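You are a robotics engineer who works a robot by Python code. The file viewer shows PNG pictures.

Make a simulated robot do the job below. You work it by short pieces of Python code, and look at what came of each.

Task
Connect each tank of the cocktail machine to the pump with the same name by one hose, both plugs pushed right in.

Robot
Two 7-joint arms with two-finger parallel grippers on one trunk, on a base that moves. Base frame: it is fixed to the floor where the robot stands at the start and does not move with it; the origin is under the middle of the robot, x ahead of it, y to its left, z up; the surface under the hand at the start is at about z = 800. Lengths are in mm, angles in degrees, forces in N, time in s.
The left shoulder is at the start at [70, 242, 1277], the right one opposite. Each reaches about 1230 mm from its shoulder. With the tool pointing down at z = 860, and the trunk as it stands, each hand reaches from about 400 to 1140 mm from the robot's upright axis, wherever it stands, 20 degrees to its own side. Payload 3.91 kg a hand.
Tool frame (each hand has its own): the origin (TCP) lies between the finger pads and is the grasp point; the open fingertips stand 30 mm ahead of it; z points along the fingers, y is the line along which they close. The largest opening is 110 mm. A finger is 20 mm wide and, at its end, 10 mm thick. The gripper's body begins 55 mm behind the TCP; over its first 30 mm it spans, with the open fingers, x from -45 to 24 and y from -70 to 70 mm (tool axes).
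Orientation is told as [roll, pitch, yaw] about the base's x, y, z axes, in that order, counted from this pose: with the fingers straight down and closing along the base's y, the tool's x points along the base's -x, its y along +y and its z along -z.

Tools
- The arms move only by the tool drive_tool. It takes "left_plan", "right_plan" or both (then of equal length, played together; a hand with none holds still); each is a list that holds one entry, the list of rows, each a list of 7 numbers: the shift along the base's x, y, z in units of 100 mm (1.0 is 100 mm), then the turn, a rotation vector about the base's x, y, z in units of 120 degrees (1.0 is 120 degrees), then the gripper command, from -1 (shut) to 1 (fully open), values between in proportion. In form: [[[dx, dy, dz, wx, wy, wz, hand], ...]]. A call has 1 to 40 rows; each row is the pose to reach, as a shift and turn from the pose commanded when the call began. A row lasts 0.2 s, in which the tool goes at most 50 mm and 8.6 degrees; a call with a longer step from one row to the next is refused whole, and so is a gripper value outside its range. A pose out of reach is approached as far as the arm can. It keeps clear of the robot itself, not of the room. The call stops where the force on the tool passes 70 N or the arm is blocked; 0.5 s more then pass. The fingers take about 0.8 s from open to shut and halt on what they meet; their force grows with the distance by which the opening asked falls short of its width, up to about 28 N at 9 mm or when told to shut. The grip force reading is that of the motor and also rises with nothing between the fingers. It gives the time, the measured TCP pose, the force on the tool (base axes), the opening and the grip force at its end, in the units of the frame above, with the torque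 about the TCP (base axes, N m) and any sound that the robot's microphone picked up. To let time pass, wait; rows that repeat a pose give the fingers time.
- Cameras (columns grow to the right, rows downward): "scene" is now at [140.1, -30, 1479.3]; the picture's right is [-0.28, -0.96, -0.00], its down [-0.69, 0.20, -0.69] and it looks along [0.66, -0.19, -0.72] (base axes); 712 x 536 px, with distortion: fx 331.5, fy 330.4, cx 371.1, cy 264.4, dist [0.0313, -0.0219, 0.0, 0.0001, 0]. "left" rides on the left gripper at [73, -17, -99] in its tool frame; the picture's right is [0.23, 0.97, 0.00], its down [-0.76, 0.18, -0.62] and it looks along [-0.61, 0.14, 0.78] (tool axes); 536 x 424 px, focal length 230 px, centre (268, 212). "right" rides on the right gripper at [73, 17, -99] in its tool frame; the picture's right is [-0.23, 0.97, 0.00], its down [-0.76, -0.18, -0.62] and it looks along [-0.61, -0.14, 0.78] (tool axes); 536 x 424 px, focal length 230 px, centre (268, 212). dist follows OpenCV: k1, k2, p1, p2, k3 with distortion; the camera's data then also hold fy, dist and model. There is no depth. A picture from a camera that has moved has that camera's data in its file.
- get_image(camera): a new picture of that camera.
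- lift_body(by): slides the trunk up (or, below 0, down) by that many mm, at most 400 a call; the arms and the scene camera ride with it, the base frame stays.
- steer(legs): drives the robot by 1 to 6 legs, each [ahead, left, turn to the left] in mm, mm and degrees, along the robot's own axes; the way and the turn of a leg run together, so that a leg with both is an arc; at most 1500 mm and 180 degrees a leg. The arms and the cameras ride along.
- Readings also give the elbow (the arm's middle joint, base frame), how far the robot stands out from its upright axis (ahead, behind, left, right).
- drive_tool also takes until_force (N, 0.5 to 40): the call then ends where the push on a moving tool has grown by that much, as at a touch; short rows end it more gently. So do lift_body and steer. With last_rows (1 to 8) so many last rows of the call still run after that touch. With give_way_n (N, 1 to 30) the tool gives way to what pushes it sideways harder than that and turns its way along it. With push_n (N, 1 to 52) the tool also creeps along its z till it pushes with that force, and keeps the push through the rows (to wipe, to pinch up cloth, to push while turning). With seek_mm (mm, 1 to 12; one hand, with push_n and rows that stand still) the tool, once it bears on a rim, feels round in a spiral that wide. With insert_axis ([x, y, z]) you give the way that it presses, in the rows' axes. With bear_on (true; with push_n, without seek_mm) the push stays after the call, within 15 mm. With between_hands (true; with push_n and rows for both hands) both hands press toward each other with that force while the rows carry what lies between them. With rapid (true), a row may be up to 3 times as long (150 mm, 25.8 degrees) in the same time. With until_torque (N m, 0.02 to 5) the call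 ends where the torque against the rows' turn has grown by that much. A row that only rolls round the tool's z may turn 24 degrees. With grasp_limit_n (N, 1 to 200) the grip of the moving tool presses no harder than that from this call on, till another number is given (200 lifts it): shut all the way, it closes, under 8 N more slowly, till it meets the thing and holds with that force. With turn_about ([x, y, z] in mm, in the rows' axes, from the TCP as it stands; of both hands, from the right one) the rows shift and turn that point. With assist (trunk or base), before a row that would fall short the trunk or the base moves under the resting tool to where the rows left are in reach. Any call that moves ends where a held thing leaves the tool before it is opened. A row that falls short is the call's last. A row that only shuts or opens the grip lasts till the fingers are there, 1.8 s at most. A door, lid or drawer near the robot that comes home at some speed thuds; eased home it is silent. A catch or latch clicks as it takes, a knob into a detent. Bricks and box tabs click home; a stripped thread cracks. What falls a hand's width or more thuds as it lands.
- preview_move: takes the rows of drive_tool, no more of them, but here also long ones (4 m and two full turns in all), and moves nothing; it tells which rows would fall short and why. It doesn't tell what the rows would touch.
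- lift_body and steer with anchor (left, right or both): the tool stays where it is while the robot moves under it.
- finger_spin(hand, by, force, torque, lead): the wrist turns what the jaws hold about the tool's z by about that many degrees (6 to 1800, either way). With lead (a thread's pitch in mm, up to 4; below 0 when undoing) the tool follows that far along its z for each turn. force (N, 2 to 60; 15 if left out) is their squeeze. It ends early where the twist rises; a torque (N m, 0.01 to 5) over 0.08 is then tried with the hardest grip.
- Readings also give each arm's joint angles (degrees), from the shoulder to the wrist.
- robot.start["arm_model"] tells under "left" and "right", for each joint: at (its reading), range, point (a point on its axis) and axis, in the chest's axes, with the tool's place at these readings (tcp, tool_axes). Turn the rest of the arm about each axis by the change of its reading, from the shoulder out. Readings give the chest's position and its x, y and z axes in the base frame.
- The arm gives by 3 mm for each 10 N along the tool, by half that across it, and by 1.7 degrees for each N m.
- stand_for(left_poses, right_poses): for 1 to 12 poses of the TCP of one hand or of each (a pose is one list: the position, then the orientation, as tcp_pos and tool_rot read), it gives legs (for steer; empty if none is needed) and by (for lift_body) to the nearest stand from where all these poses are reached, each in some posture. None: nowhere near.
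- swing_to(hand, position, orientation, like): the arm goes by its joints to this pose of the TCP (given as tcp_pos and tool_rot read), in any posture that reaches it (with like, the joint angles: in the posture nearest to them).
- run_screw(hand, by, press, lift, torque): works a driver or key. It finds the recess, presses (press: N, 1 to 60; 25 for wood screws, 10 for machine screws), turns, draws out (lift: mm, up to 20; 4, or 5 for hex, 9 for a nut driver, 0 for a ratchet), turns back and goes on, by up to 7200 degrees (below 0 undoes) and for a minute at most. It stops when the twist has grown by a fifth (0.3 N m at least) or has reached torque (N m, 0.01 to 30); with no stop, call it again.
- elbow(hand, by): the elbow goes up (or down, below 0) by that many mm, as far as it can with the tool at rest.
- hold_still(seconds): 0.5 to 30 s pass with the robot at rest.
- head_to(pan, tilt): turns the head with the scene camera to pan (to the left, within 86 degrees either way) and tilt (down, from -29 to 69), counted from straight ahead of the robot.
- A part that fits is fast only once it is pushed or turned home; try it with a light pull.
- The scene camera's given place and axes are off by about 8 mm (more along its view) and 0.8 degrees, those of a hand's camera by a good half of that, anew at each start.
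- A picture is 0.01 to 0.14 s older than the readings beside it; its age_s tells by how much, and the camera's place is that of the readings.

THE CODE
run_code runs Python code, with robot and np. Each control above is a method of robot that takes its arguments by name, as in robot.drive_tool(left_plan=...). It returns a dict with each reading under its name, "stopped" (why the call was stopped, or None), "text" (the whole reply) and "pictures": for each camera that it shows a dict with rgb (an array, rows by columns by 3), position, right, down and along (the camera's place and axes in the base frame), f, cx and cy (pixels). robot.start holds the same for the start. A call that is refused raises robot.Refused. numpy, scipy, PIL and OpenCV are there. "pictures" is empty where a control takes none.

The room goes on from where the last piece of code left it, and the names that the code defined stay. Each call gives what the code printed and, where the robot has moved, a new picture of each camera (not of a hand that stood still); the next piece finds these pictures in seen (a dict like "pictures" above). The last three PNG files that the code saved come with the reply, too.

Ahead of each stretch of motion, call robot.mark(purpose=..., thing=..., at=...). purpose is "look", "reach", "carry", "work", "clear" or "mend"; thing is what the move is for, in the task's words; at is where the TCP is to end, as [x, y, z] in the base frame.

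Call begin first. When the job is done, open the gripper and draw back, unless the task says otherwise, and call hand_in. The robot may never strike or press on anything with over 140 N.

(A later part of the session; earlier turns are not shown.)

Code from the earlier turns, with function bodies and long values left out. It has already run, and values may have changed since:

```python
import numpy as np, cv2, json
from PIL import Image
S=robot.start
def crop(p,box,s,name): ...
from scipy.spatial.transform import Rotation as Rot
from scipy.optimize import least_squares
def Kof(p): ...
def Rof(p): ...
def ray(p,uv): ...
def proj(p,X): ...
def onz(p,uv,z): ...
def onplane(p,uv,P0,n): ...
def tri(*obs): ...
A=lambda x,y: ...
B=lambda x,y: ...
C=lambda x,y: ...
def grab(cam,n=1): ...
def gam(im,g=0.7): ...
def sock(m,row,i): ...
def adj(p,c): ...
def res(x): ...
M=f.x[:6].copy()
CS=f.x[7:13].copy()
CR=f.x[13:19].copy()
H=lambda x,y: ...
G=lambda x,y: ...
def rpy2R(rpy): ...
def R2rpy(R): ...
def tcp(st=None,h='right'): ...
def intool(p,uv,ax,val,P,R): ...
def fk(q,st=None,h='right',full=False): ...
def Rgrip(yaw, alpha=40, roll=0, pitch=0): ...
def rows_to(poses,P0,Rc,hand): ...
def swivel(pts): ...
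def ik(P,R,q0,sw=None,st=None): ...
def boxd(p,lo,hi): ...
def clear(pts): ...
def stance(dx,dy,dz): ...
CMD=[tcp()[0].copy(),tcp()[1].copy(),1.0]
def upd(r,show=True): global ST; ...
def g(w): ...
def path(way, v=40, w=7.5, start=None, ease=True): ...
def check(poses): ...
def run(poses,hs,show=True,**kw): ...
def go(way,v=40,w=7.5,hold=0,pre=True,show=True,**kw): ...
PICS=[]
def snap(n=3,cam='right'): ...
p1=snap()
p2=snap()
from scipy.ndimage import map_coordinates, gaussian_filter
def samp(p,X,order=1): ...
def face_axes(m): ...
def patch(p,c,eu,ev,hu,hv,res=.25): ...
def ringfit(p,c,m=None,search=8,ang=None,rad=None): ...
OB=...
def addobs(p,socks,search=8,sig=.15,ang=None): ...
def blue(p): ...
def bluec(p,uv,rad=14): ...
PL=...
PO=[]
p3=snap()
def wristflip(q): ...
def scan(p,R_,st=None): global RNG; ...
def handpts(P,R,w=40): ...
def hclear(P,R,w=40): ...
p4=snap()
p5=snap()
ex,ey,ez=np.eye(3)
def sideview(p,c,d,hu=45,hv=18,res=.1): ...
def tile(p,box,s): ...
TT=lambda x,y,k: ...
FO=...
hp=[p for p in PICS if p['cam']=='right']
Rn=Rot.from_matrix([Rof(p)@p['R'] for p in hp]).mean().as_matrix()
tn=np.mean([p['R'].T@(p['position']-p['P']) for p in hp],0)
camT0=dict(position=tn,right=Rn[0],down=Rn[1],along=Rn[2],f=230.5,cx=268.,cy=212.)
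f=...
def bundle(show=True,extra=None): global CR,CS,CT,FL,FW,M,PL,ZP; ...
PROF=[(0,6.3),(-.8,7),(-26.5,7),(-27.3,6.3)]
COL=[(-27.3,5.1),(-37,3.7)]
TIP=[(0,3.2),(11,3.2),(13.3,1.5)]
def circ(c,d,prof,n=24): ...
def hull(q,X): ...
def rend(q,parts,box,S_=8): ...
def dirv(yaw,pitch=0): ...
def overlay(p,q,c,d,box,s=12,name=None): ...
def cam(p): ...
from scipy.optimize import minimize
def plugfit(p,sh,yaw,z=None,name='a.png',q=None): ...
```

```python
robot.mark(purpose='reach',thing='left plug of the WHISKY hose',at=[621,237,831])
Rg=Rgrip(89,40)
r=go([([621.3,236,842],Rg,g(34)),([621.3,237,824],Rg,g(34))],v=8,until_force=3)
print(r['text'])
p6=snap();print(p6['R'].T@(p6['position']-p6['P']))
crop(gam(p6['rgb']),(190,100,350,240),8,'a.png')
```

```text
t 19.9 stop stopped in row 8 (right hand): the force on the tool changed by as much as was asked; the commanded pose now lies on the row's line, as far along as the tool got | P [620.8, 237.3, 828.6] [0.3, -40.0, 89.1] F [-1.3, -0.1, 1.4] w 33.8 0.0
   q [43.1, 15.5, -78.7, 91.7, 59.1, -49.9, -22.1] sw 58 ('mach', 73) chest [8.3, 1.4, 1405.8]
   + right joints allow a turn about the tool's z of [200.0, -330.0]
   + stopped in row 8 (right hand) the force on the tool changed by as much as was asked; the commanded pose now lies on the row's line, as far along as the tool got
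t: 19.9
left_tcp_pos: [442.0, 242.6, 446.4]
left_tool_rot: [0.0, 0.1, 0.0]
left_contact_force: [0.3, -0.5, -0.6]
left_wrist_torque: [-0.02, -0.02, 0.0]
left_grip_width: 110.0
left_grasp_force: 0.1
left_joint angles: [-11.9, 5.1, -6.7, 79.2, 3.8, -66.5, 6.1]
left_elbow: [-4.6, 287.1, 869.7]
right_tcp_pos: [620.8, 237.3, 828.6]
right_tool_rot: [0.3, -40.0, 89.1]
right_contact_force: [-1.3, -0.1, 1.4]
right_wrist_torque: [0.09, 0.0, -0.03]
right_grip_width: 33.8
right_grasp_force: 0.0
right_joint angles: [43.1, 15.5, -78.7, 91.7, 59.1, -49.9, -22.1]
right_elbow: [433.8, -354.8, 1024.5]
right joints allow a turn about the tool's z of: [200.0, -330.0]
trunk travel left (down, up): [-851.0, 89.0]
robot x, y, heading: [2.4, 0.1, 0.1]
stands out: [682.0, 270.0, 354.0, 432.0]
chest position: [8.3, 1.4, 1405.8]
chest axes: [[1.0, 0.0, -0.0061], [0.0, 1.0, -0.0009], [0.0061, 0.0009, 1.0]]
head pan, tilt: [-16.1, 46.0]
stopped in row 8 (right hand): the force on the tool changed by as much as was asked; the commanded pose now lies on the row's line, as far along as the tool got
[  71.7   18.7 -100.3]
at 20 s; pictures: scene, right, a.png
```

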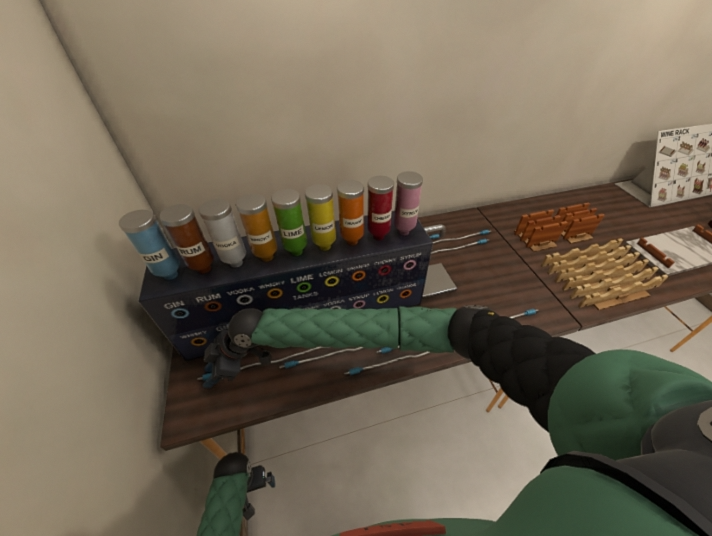

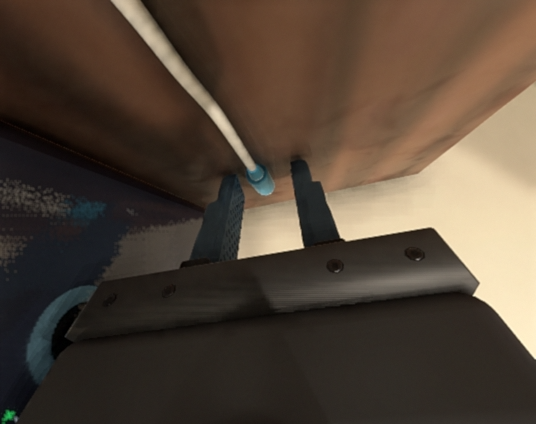

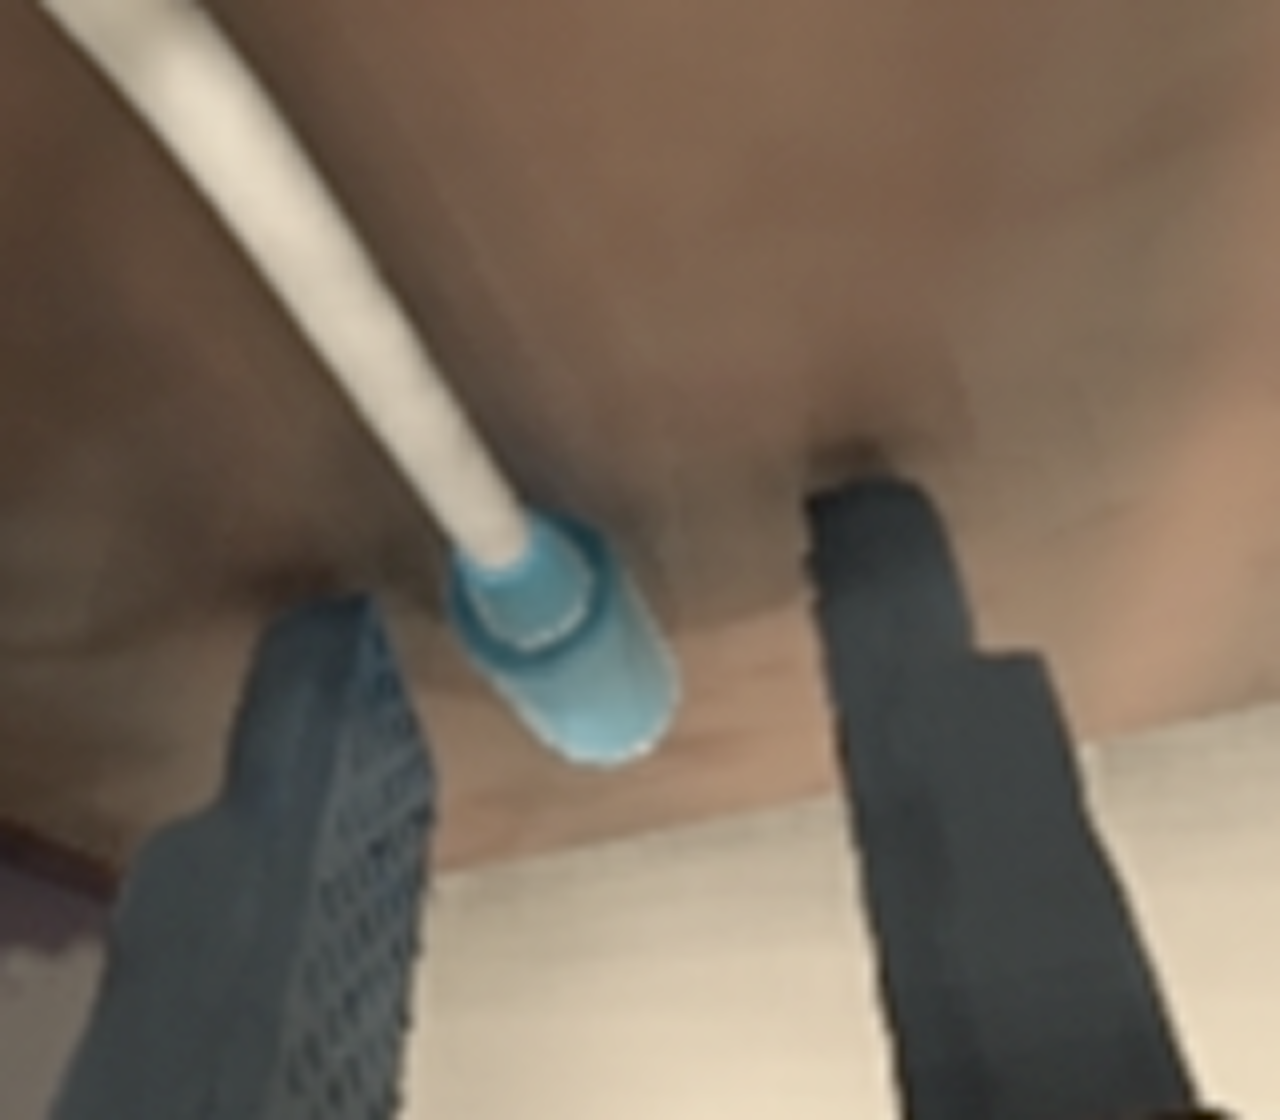

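```python
def camat(P,R):
    q=dict(CT);q['position']=P+R@CT['position'];Rr=Rof(CT)@R.T;q['right'],q['down'],q['along']=Rr;return q
Pt=np.array([620.8,237.3,828.6])
for z in (806,807,808):
    print(z,plugfit(p6,[622,268],89,z,q=camat(Pt,p6['R']),name='a.png' if z==807 else None),plugfit(p6,[622,268],89,z,name=None),plugfit(p5,[622,268],89,z,name=None),plugfit(p4,[622,268],89,z,name=None),plugfit(p3,[622,268],89,z,name=None))
print(cam(p6)['position']-camat(Pt,p6['R'])['position'])
```

```text
806 (array([624. , 265.8, 806. ]), np.float64(89.69022381057893), np.float64(115.53)) (array([622.9, 271. , 806. ]), np.float64(89.72457967257628), np.float64(133.78)) (array([622.6, 267.9, 806. ]), np.float64(89.54595983897141), np.float64(4.58)) (array([623.1, 271.6, 806. ]), np.float64(90.79994533628), np.float64(1.74)) (array([622.8, 269.3, 806. ]), np.float64(91.90172043679854), np.float64(0.51))
807 (array([623.7, 263.3, 807. ]), np.float64(89.39250896214898), np.float64(127.26)) (array([622.5, 268.3, 807. ]), np.float64(89.60611503022125), np.float64(142.46)) (array([622.3, 266.2, 807. ]), np.float64(89.43180497478554), np.float64(6.32)) (array([622.3, 270.5, 807. ]), np.float64(90.81058915318826), np.float64(2.3)) (array([622.2, 268. , 807. ]), np.float64(91.74950411755637), np.float64(0.5))
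808 (array([623.3, 260.5, 808. ]), np.float64(89.16028504280166), np.float64(125.11)) (array([622.1, 265.8, 808. ]), np.float64(89.45186114081261), np.float64(150.14)) (array([621.9, 264.5, 808. ]), np.float64(89.37865538068577), np.float64(8.77)) (array([621.7, 269.5, 808. ]), np.float64(90.55841693833632), np.float64(3.07)) (array([621.6, 266.7, 808. ]), np.float64(91.70477882506175), np.float64(0.5))
[-2.4  0.   2.1]
at 20 s; pictures: a.png
```

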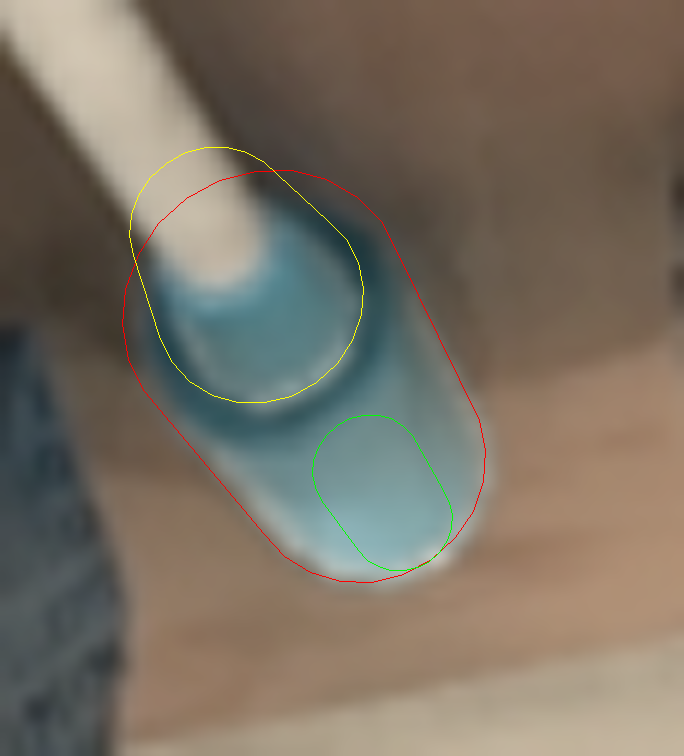

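```python
CMD[1]=Rg.copy()
Pg=CMD[0]+np.array([1.5,2,.8])
r=run([(Pg,Rg)]*4,[g(22),-1,-1,-1])
p7=snap()
crop(gam(p7['rgb']),(190,100,350,240),8,'a.png')
```

```text
t 21.6 stop None | P [622.4, 238.6, 831.0] [0.2, -39.9, 89.0] F [-0.5, 0.0, 0.2] w 12.3 28.5
   q [43.3, 15.4, -78.7, 91.6, 59.3, -50.1, -22.2] sw 58 ('mach', 72) chest [8.2, 1.4, 1405.8]
   + left_mean force [0.03, -0.03, 0.19]
   + right_mean force [-0.21, -0.13, 0.33]
   + right joints allow a turn about the tool's z of [200.0, -330.0]
at 22 s; pictures: scene, right, a.png
```

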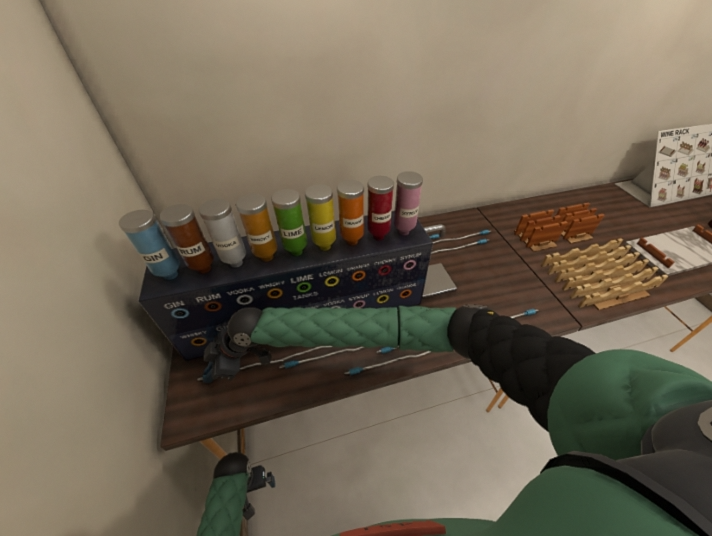

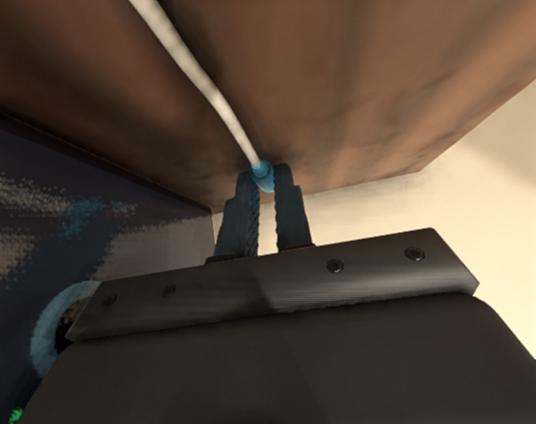

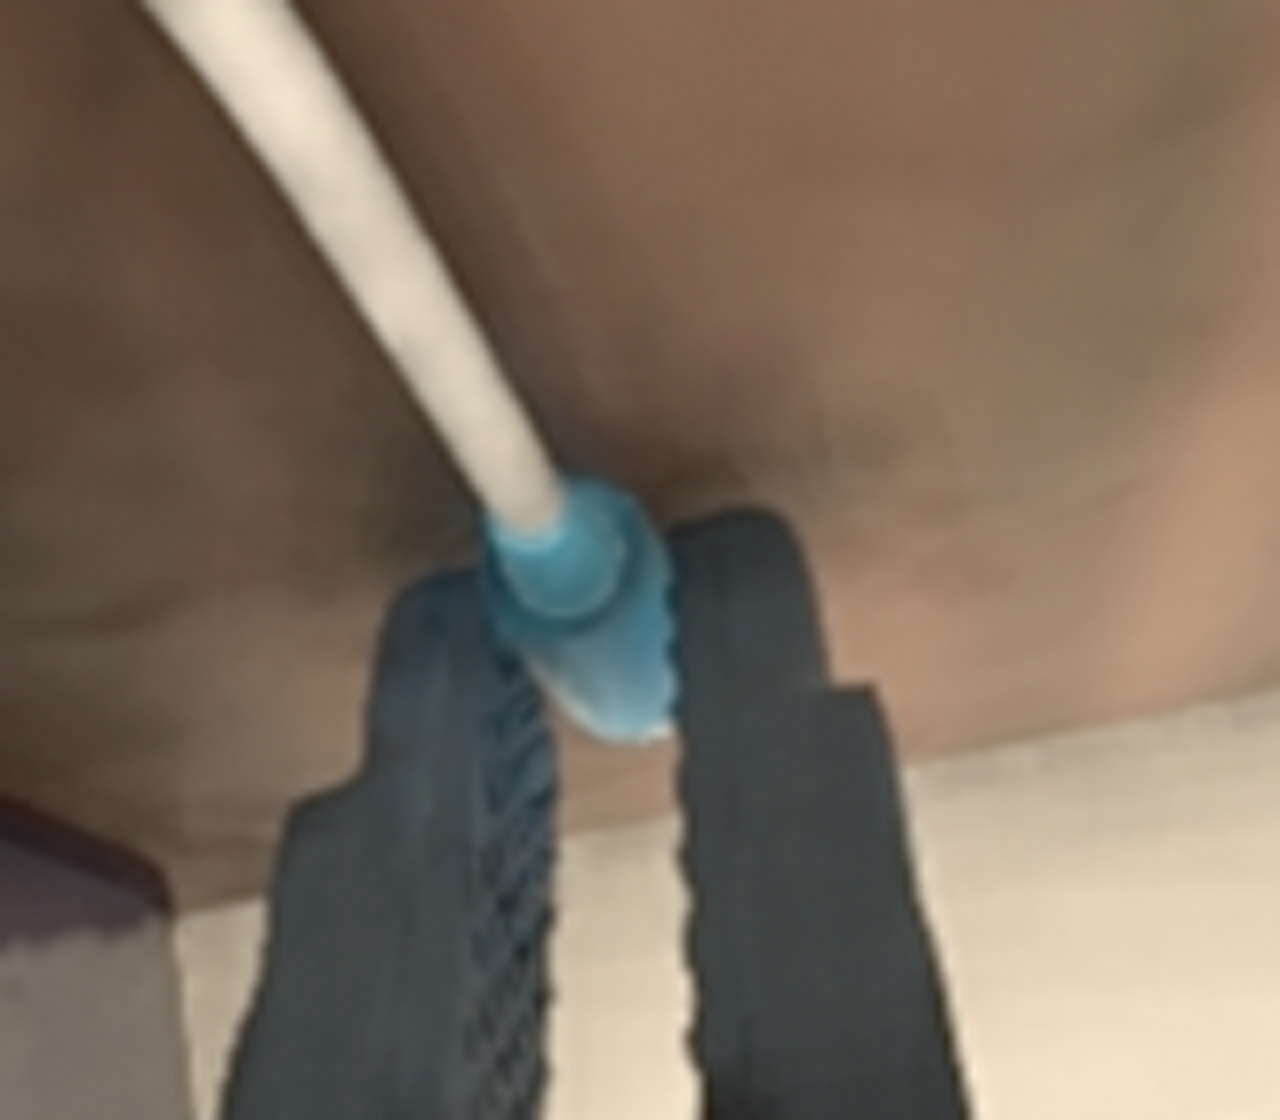

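```python
def Gf(yaw,roll=0,pitch=0): return (Rot.from_euler('z',yaw,degrees=True)*Rot.from_euler('y',pitch,degrees=True)*Rot.from_euler('x',roll,degrees=True)).as_matrix()
OFF=np.array([31.5,0,-23.5]) # shoulder from TCP in the grip frame
def inspose(row,i,gap,roll=0,alpha=40,off=None,d=(0,0),pitch=0):
    # gap: shoulder to face
    off=OFF if off is None else off
    n,ey_,ez_=face_axes(M);G_=Gf(M[3],roll,pitch)
    return sock(M,row,i)-gap*n+d[0]*ey_+d[1]*ez_-G_@off,Rgrip(M[3],alpha,roll,pitch)
Pi,Ri=inspose('P',0,25)
robot.mark(purpose='carry',thing='WHISKY hose to the WHISKY pump',at=[float(x) for x in inspose('P',0,0)[0]])
w=[([618,242,862],Rgrip(80),-1),([612,255,890],Rgrip(35),-1),(Pi,Ri,-1)]
poses,hs=path(w);print(check(poses),min(hclear(*x)[1] for x in poses[2:]),Pi)
r=go(w);p8=snap()
crop(gam(p8['rgb']),(190,100,350,240),8,'a.png')
```

```text
(('mach', 81), array([ 23.,  -3., -61.,  96., -16., -89.,  60.]), np.float64(0.0)) 25 [629.9 260.5 896.6]
t 24.6 stop None | P [630.6, 258.7, 898.5] [0.1, -39.9, 0.3] F [-0.2, 0.1, -0.2] w 12.5 28.2
   q [24.1, -2.4, -62.5, 96.1, -15.0, -90.3, 61.1] sw 23 ('wall', 114) chest [7.1, 2.2, 1406.2]
   + right joints allow a turn about the tool's z of [20.0, -310.0]
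at 25 s; pictures: scene, right, a.png
```

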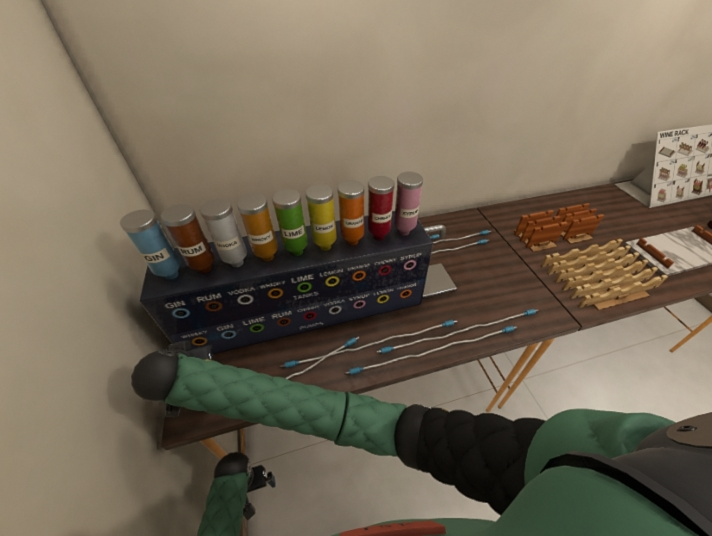

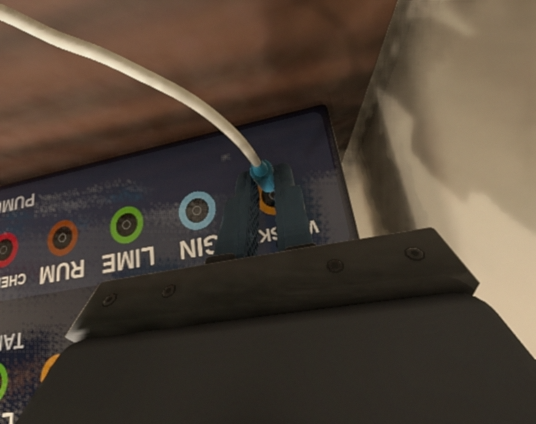

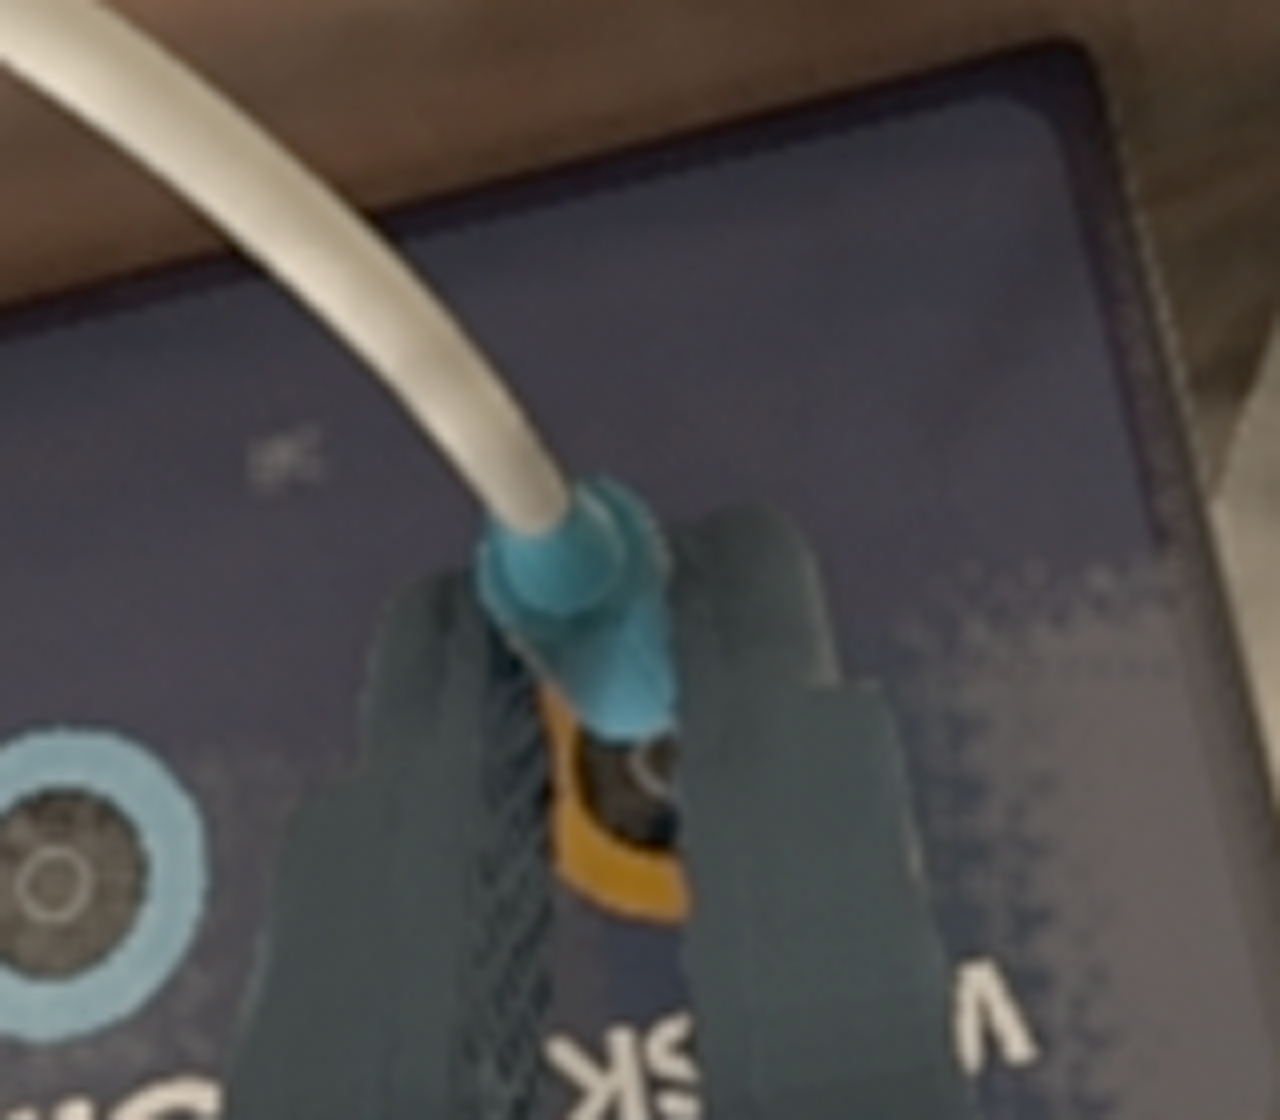

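```python
def locate(p,socks,search=6,verbose=True,P0=None,R0_=None):
    # tool pose in the machine's (world) frame from rings; priors from readings
    Pp=p['P'] if P0 is None else P0;Rp=p['R'] if R0_ is None else R0_
    q=cam(p);Rc=Rof(q).T@Rof(CT);Pc=q['position']-Rc@CT['position']   # tool pose implied by the picture's data
    Rm=Rot.from_matrix([Rc,Rp]).mean().as_matrix();Pm=(Pc+Pp)/2
    q=camat(Pm,Rm);ob=[]
    for s_ in socks:
        row,i=s_[0],int(s_[1]);c=sock(M,row,i)
        uv,x,sc=ringfit(q|{'rgb':p['rgb']},c,search=search)
        if verbose: print('  ',s_,uv,x,round(sc))
        if sc>35: ob.append((c,uv))
    def res(x):
        q=camat(Pm+x[:3],Rot.from_rotvec(x[3:],degrees=True).as_matrix()@Rm)
        return np.r_[np.ravel([proj(q,c)[0]-uv for c,uv in ob])/.2,x[:3]/2.,x[3:]/.12]
    f=least_squares(res,np.zeros(6),loss='soft_l1',f_scale=2);x=f.x
    if verbose:
        with np.printoptions(precision=2): print('  corr',x,'res',f.fun[:-6]*.2,'Pc-Pp',Pc-Pp)
    p['Pl'],p['Rl']=Pm+x[:3],Rot.from_rotvec(x[3:],degrees=True).as_matrix()@Rm
    return p['Pl'],p['Rl']
Pl,Rl=locate(p8,['P1','P2','P3'])
print(Pl,R2rpy(Rl),'cmd',CMD[0])
def gripcam(alpha=40): return camat(np.zeros(3),Rgrip(0,alpha))
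qg=gripcam()
Image.fromarray(np.hstack([overlay(p8,qg,np.array(o),dirv(0),(245,152,285,205),14) for o in ([31.5,0,-23.5],[31.5,0,-24.5],[29,0,-23.5])])).save('a.png')
n_,ey_,ez_=face_axes(M)
im=patch(camat(Pl,Rl)|{'rgb':p8['rgb']},(sock(M,'P',0)+sock(M,'P',1))/2,-ey_,-ez_,60,25,.1);im=gam(im).copy()
for x in (250,950):
    for rr in (172,103,40): cv2.circle(im,(x,250),rr,(255,0,0),1)
Image.fromarray(im).save('b.png')
```

```text
P1 [196.5 209.9] [-0.4  2.4] 119
   P2 [126.  224.3] [1.2 2.4] 105
   P3 [ 61.9 237.3] [3.  2.4] 77
  corr [-4.04  2.38 -1.17 -0.01  0.01 -0.06] res [ 0.04 -0.01  0.05 -0.04 -0.08  0.03] Pc-Pp [-1.77 -0.42  0.62]
[625.7 260.9 897.6] [  0.1 -39.9   0.2] cmd [629.9 260.5 896.6]
at 25 s; pictures: a.png, b.png
```

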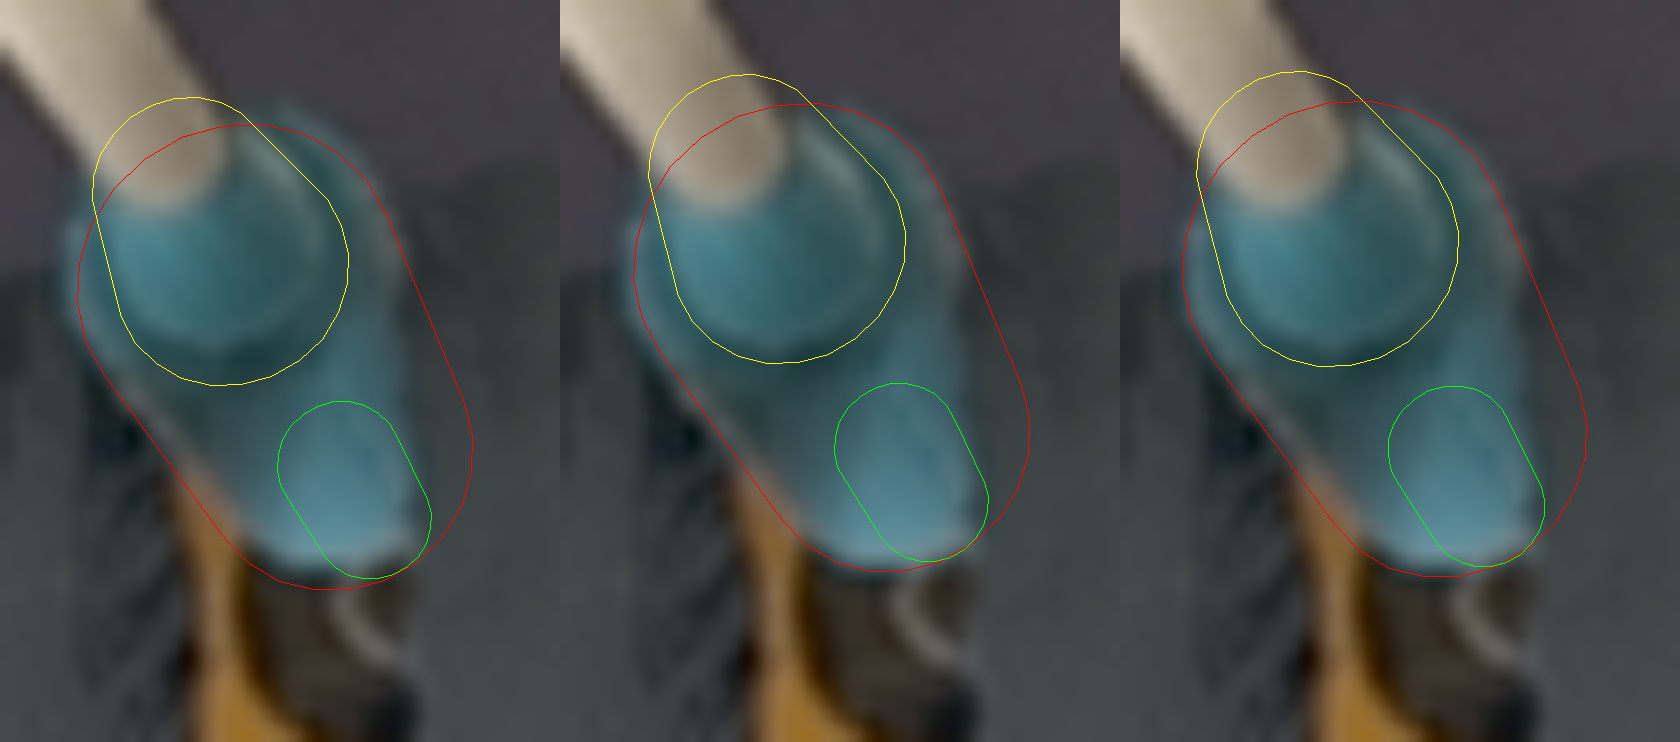

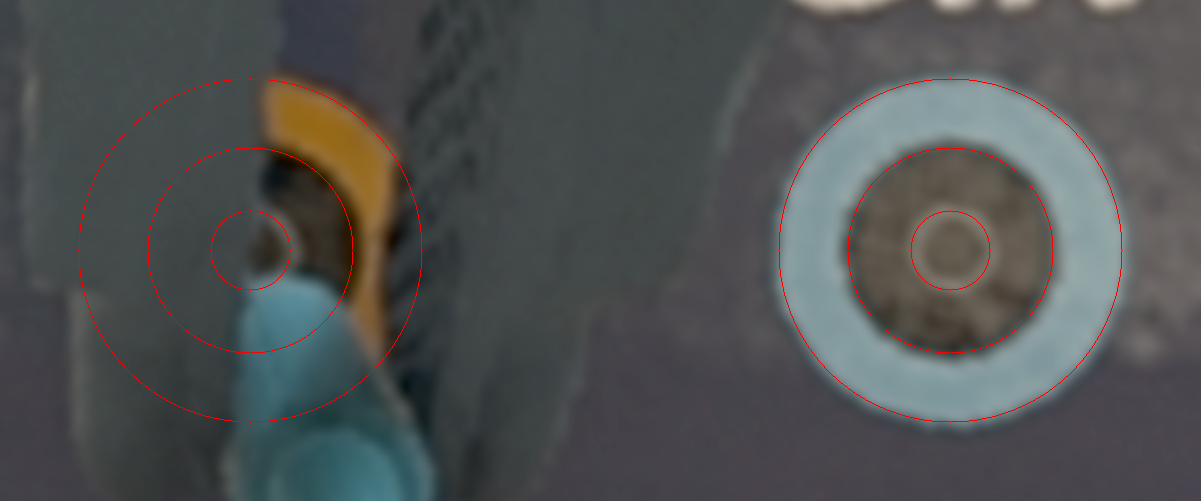

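```python
robot.mark(purpose='work',thing='push the plug into the WHISKY pump',at=[659,260,896])
P0_=CMD[0]+np.array([0,-.6,-.3]);R_=CMD[1].copy()
poses=[(P0_+n_*s_,R_) for s_ in (5,10,14,17,20,23,26,28,30,32,34,36)]
r=run(poses,[-1]*len(poses),until_force=9)
p9=snap();locate(p9,['P1','P2']);print(p9['Pl'])
crop(gam(p9['rgb']),(190,100,350,240),8,'a.png')
```

```text
t 27.1 stop stopped in row 9 (right hand): the force on the tool changed by as much as was asked; the commanded pose now lies on the row's line, as far along as the tool got | P [655.3, 257.8, 897.6] [0.1, -39.9, 0.3] F [0.7, -1.1, 1.4] w 12.5 27.8
   q [25.4, -3.0, -61.1, 93.6, -14.3, -88.7, 60.2] sw 24 ('wall', 114) chest [7.4, 1.7, 1406.2]
   + right joints allow a turn about the tool's z of [20.0, -310.0]
   + stopped in row 9 (right hand) the force on the tool changed by as much as was asked; the commanded pose now lies on the row's line, as far along as the tool got
   P1 [180.8 203.1] [-0.7  1.1] 135
   P2 [101.8 219.7] [0.8 1.1] 120
  corr [-2.99  2.31 -0.07  0.    0.   -0.04] res [ 0.08 -0.01 -0.07  0.  ] Pc-Pp [-1.25  1.26  0.3 ]
[651.7 260.7 897.7]
at 27 s; pictures: scene, right, a.png
```

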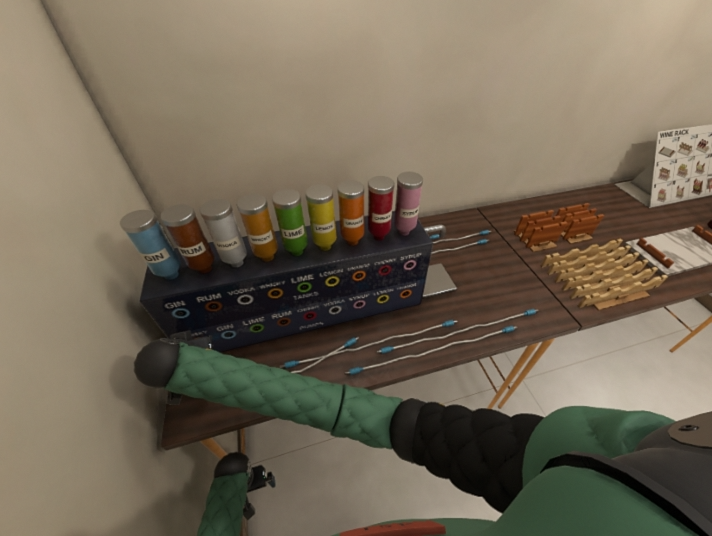

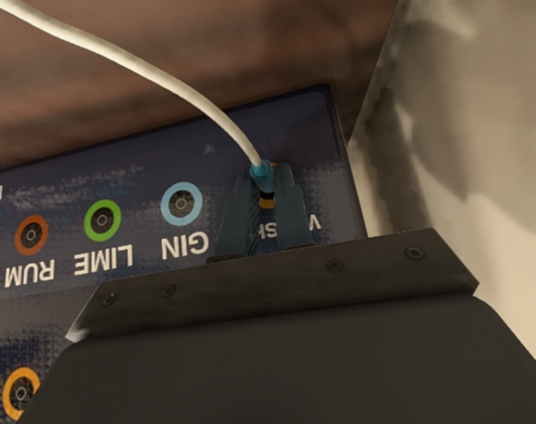

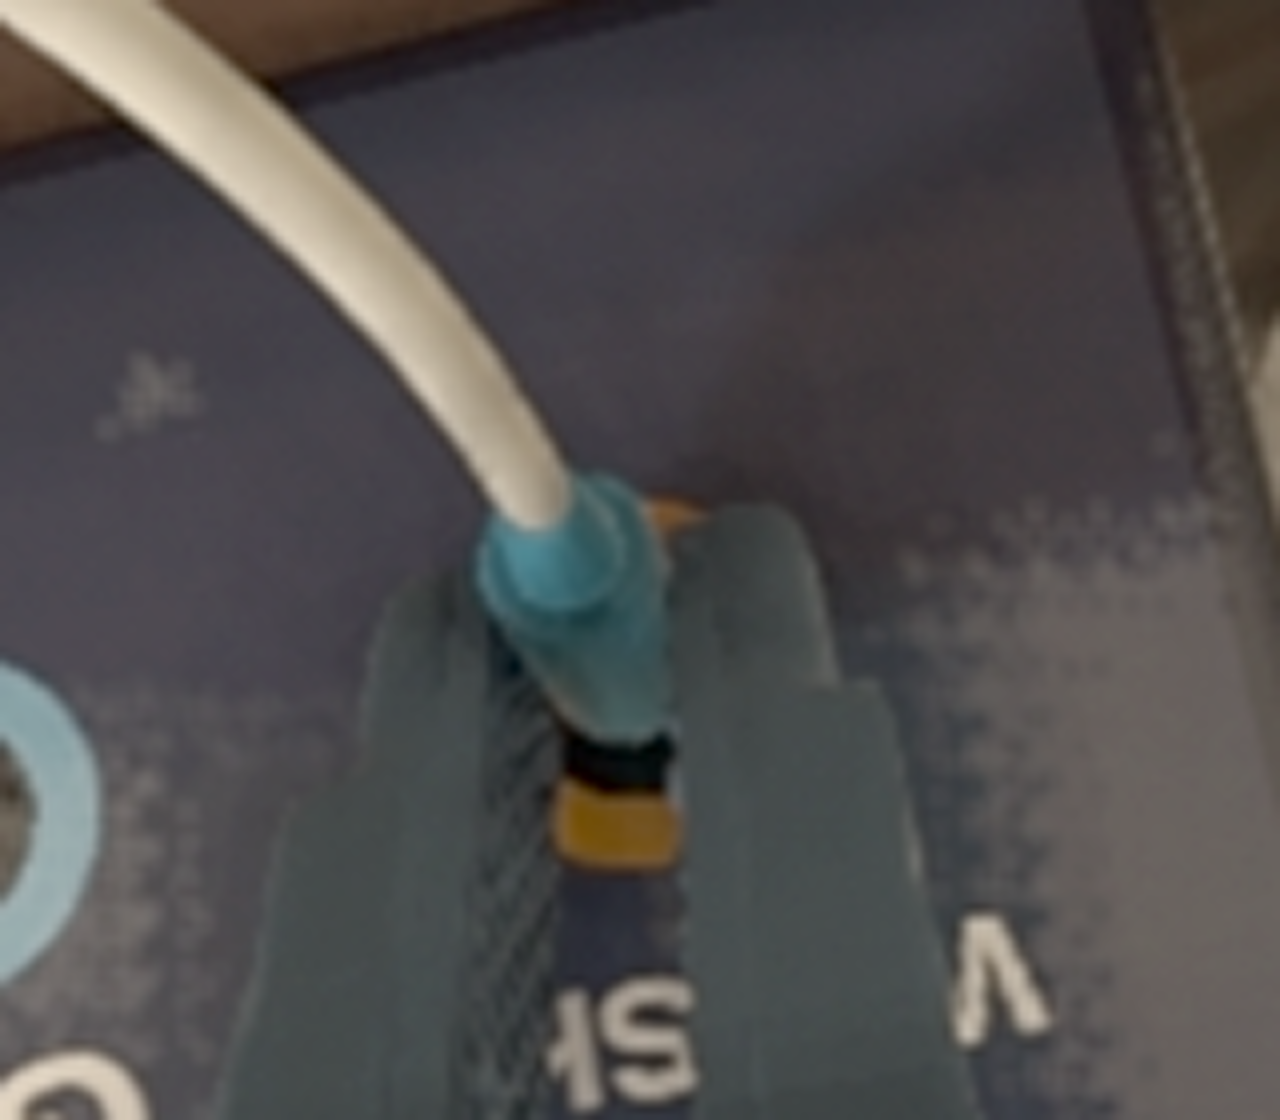

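```python
CMD[1]=R_.copy()
Pb=CMD[0].copy()
for s_ in (2,4,6):
    r=run([(Pb+n_*s_,R_)]*3,[-1]*3,show=False)
    print(s_,r['stopped'],r['right_tcp_pos'],r.get('right_mean force'),[ (k,v) for k,v in r.items() if 'sound' in k or 'hear' in k])
    if r['stopped'] or r['right_mean force'][0]<-20: break
print(r['text'])
p10=snap();locate(p10,['P1','P2']);print(p10['Pl'])
crop(gam(p10['rgb']),(190,100,350,240),8,'a.png')
```

```text
2 None [655.4, 257.8, 897.6] [-4.35, -3.12, 2.04] []
4 None [656.2, 259.1, 898.7] [-9.75, -5.4, 0.61] []
6 None [659.5, 259.3, 898.8] [-9.22, -4.95, 1.93] []
t: 29.5
left_tcp_pos: [442.0, 242.7, 446.5]
left_tool_rot: [0.0, 0.1, 0.0]
left_contact_force: [-0.4, 1.0, 0.0]
left_mean force: [-0.25, 0.16, 0.06]
left_wrist_torque: [0.0, 0.0, -0.04]
left_grip_width: 110.0
left_grasp_force: 0.1
left_joint angles: [-11.8, 5.1, -6.7, 78.9, 3.8, -66.5, 6.1]
left_elbow: [-3.4, 284.2, 872.2]
right_tcp_pos: [659.5, 259.3, 898.8]
right_tool_rot: [-0.1, -39.4, 0.3]
right_contact_force: [-8.2, -6.0, 1.3]
right_mean force: [-9.22, -4.95, 1.93]
right_wrist_torque: [-0.08, 0.18, -0.15]
right_grip_width: 12.5
right_grasp_force: 28.0
right_joint angles: [25.6, -3.3, -60.6, 93.0, -13.7, -88.9, 59.9]
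right_elbow: [319.2, -179.1, 928.3]
right joints allow a turn about the tool's z of: [20.0, -310.0]
trunk travel left (down, up): [-852.0, 88.0]
robot x, y, heading: [2.4, 0.1, 0.1]
stands out: [686.0, 270.0, 355.0, 314.0]
chest position: [5.9, 2.2, 1406.2]
chest axes: [[1.0, 0.0, -0.0043], [0.0, 1.0, -0.0016], [0.0043, 0.0016, 1.0]]
head pan, tilt: [-16.1, 46.0]
   P1 [178.7 202.3] [0.9 2.4] 143
   P2 [ 98.7 219. ] [2.6 2.4] 126
  corr [-3.42  1.07 -1.19 -0.    0.01 -0.03] res [ 0.05 -0.03 -0.05  0.01] Pc-Pp [-1.96  1.05  0.31]
[655.1 260.9 897.8]
at 30 s; pictures: scene, right, a.png
```

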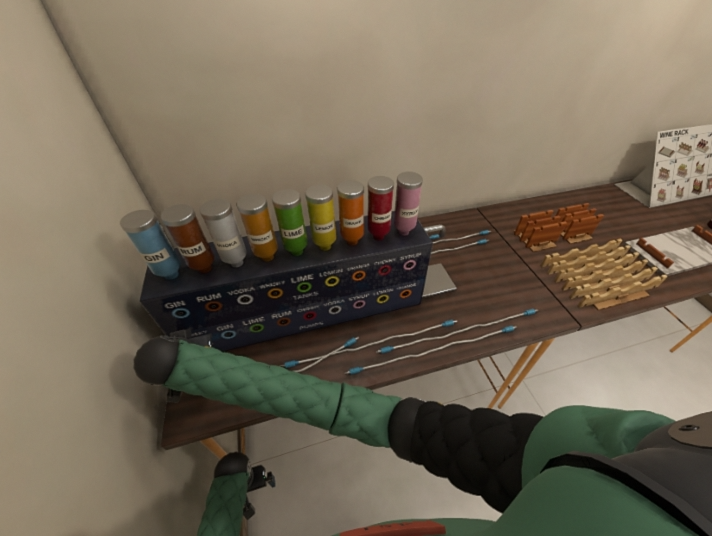

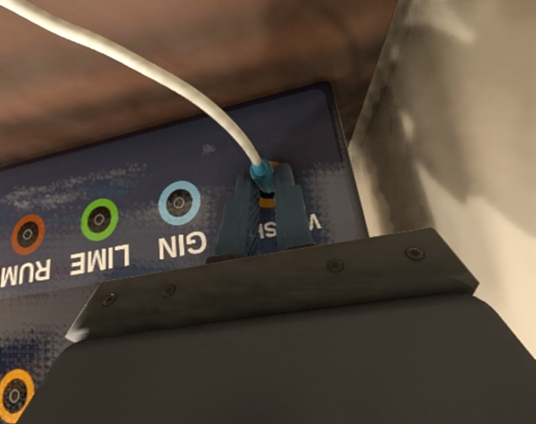

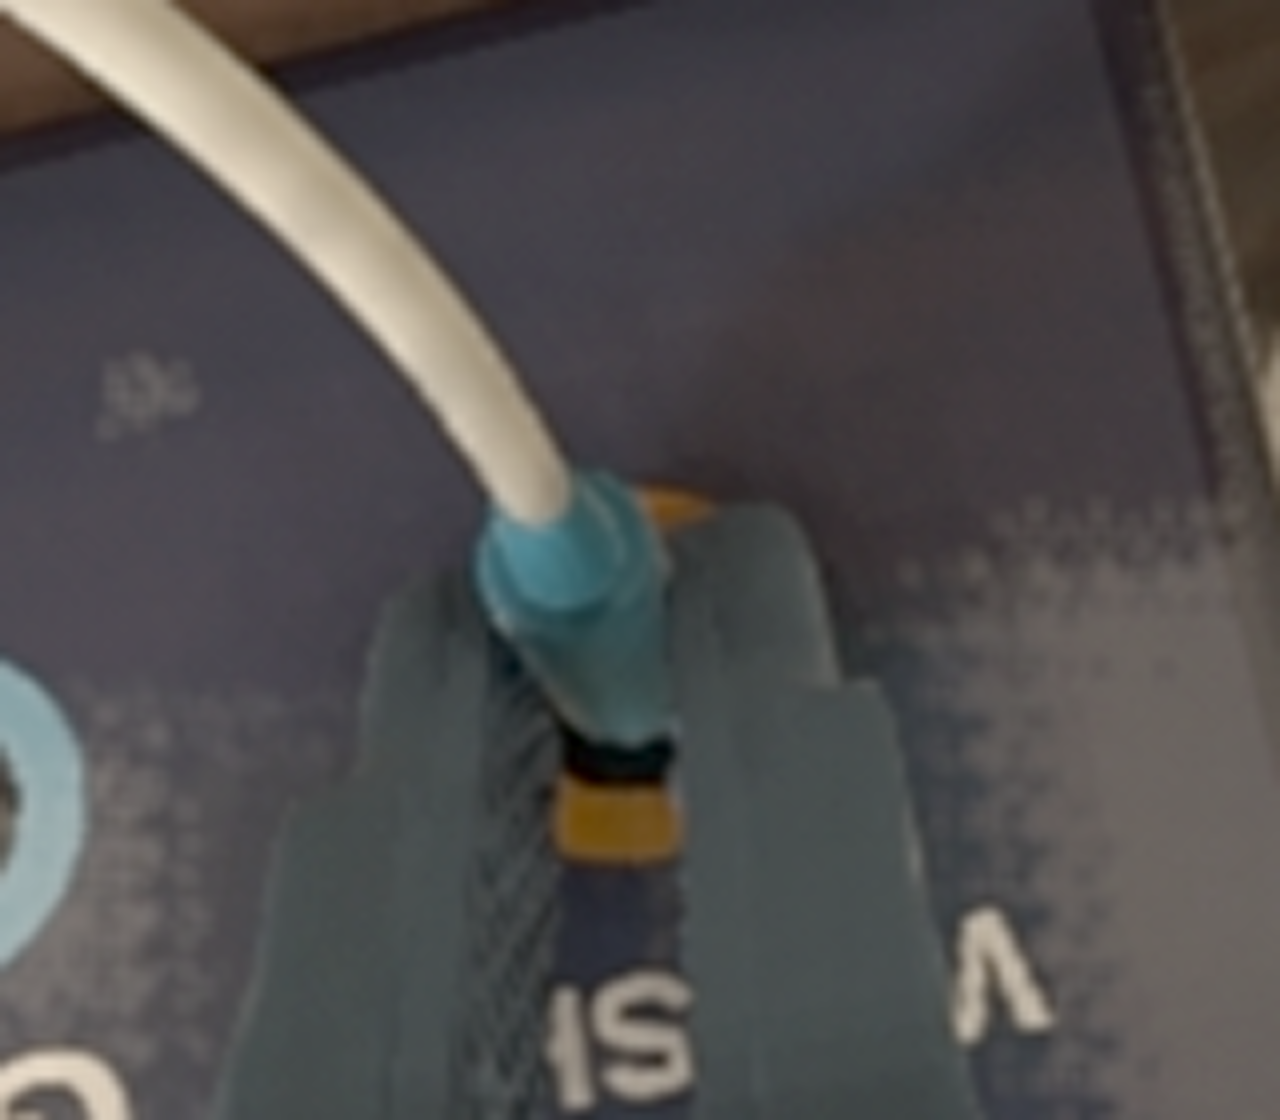

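```python
for s_ in (8,10.5):
    r=run([(Pb+n_*s_+np.array([0,-.8,0]),R_)]*3,[-1]*3,show=False)
    p11=snap(2);locate(p11,['P1','P2'],verbose=False)
    print(s_,r['stopped'],r['right_tcp_pos'],r['right_tool_rot'],r.get('right_mean force'),p11['Pl'],[(k,v) for k,v in r.items() if k not in S and 'mean' not in k and 'joints' not in k])
    if r['stopped'] or r['right_mean force'][0]<-20: break
crop(gam(p11['rgb']),(190,100,350,240),8,'a.png')
```

```text
8 None [659.8, 259.3, 899.4] [0.1, -39.5, 0.3] [-8.77, -3.64, 2.49] [655.8 260.8 897.8] [('heard', 'snap')]
10.5 None [660.4, 258.6, 900.0] [-0.1, -39.2, 0.3] [-13.47, -4.55, 2.27] [657.  260.8 897.8] []
at 31 s; pictures: scene, a.png
```

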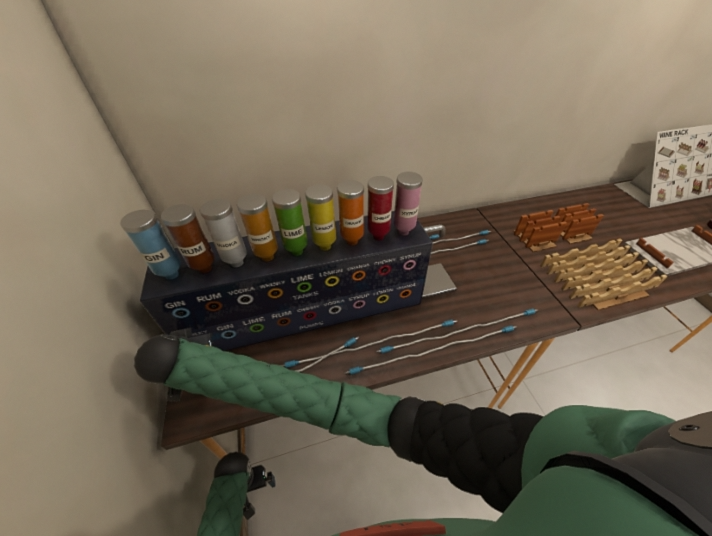

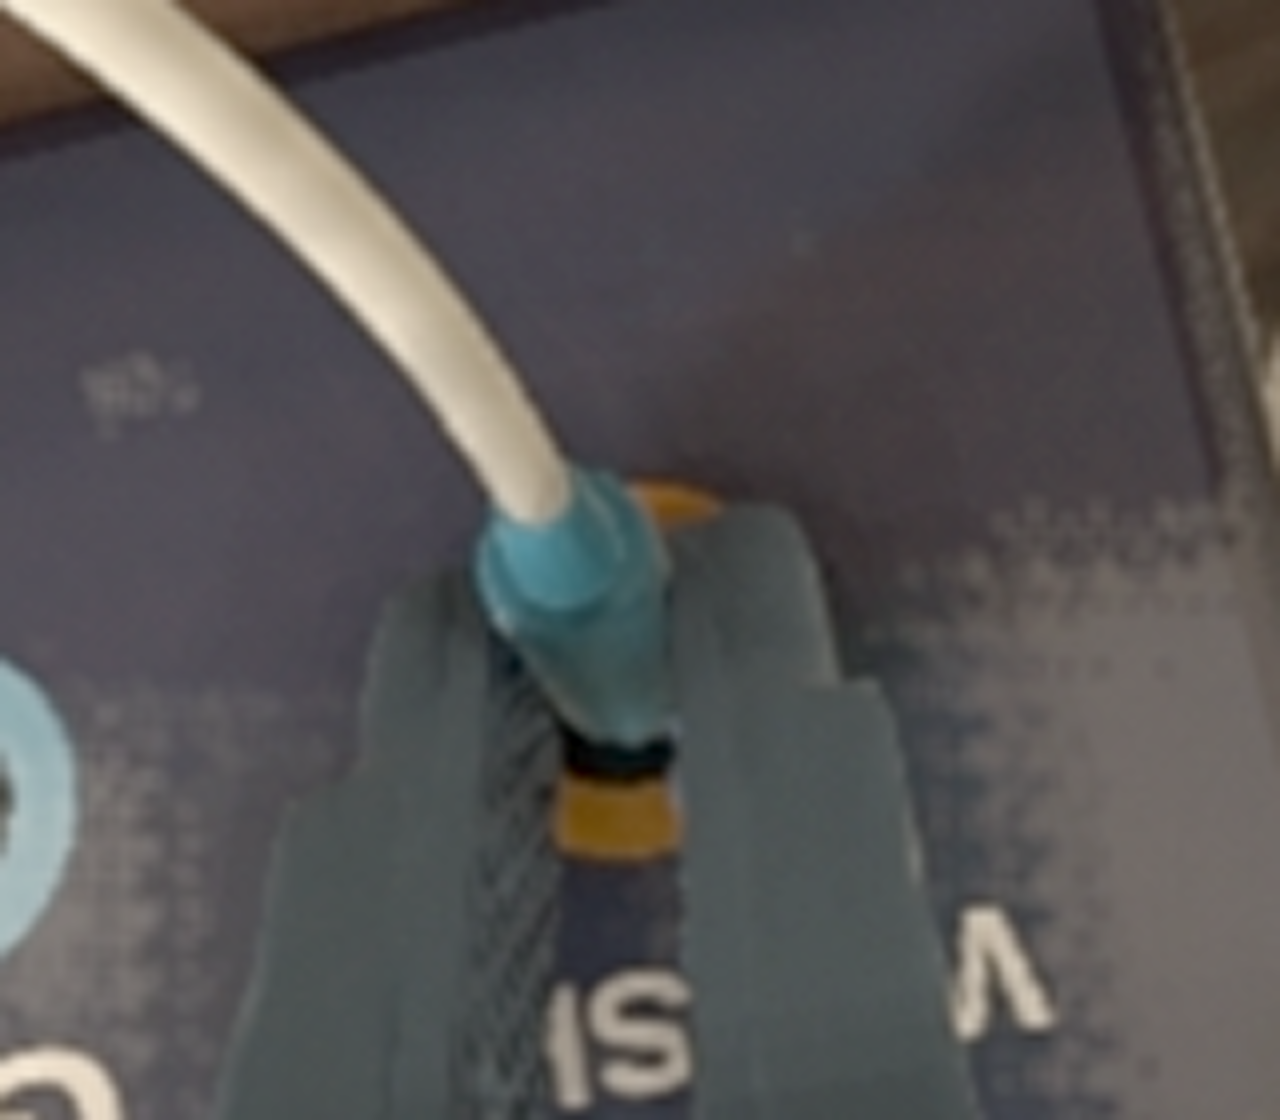

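```python
def extra(r): return [(k,v) for k,v in r.items() if k not in S and 'mean' not in k and 'joints' not in k]
for s_ in (13.5,3.5):
    r=run([(Pb+n_*s_+np.array([0,-1,0]),R_)]*3,[-1]*3,show=False)
    p11=snap(2);locate(p11,['P1','P2'],verbose=False)
    print(s_,r['stopped'],r['right_tcp_pos'],r['right_tool_rot'],r.get('right_mean force'),p11['Pl'],extra(r))
crop(gam(p11['rgb']),(190,100,350,240),8,'a.png')
```

```text
13.5 None [660.6, 258.6, 900.2] [-0.1, -38.8, 0.4] [-21.27, -4.15, 2.08] [657.2 260.8 898.1] []
3.5 None [660.2, 258.6, 899.8] [-0.1, -39.8, 0.3] [-0.48, -3.51, 1.09] [656.7 260.8 897.5] []
at 32 s; pictures: scene, a.png
```

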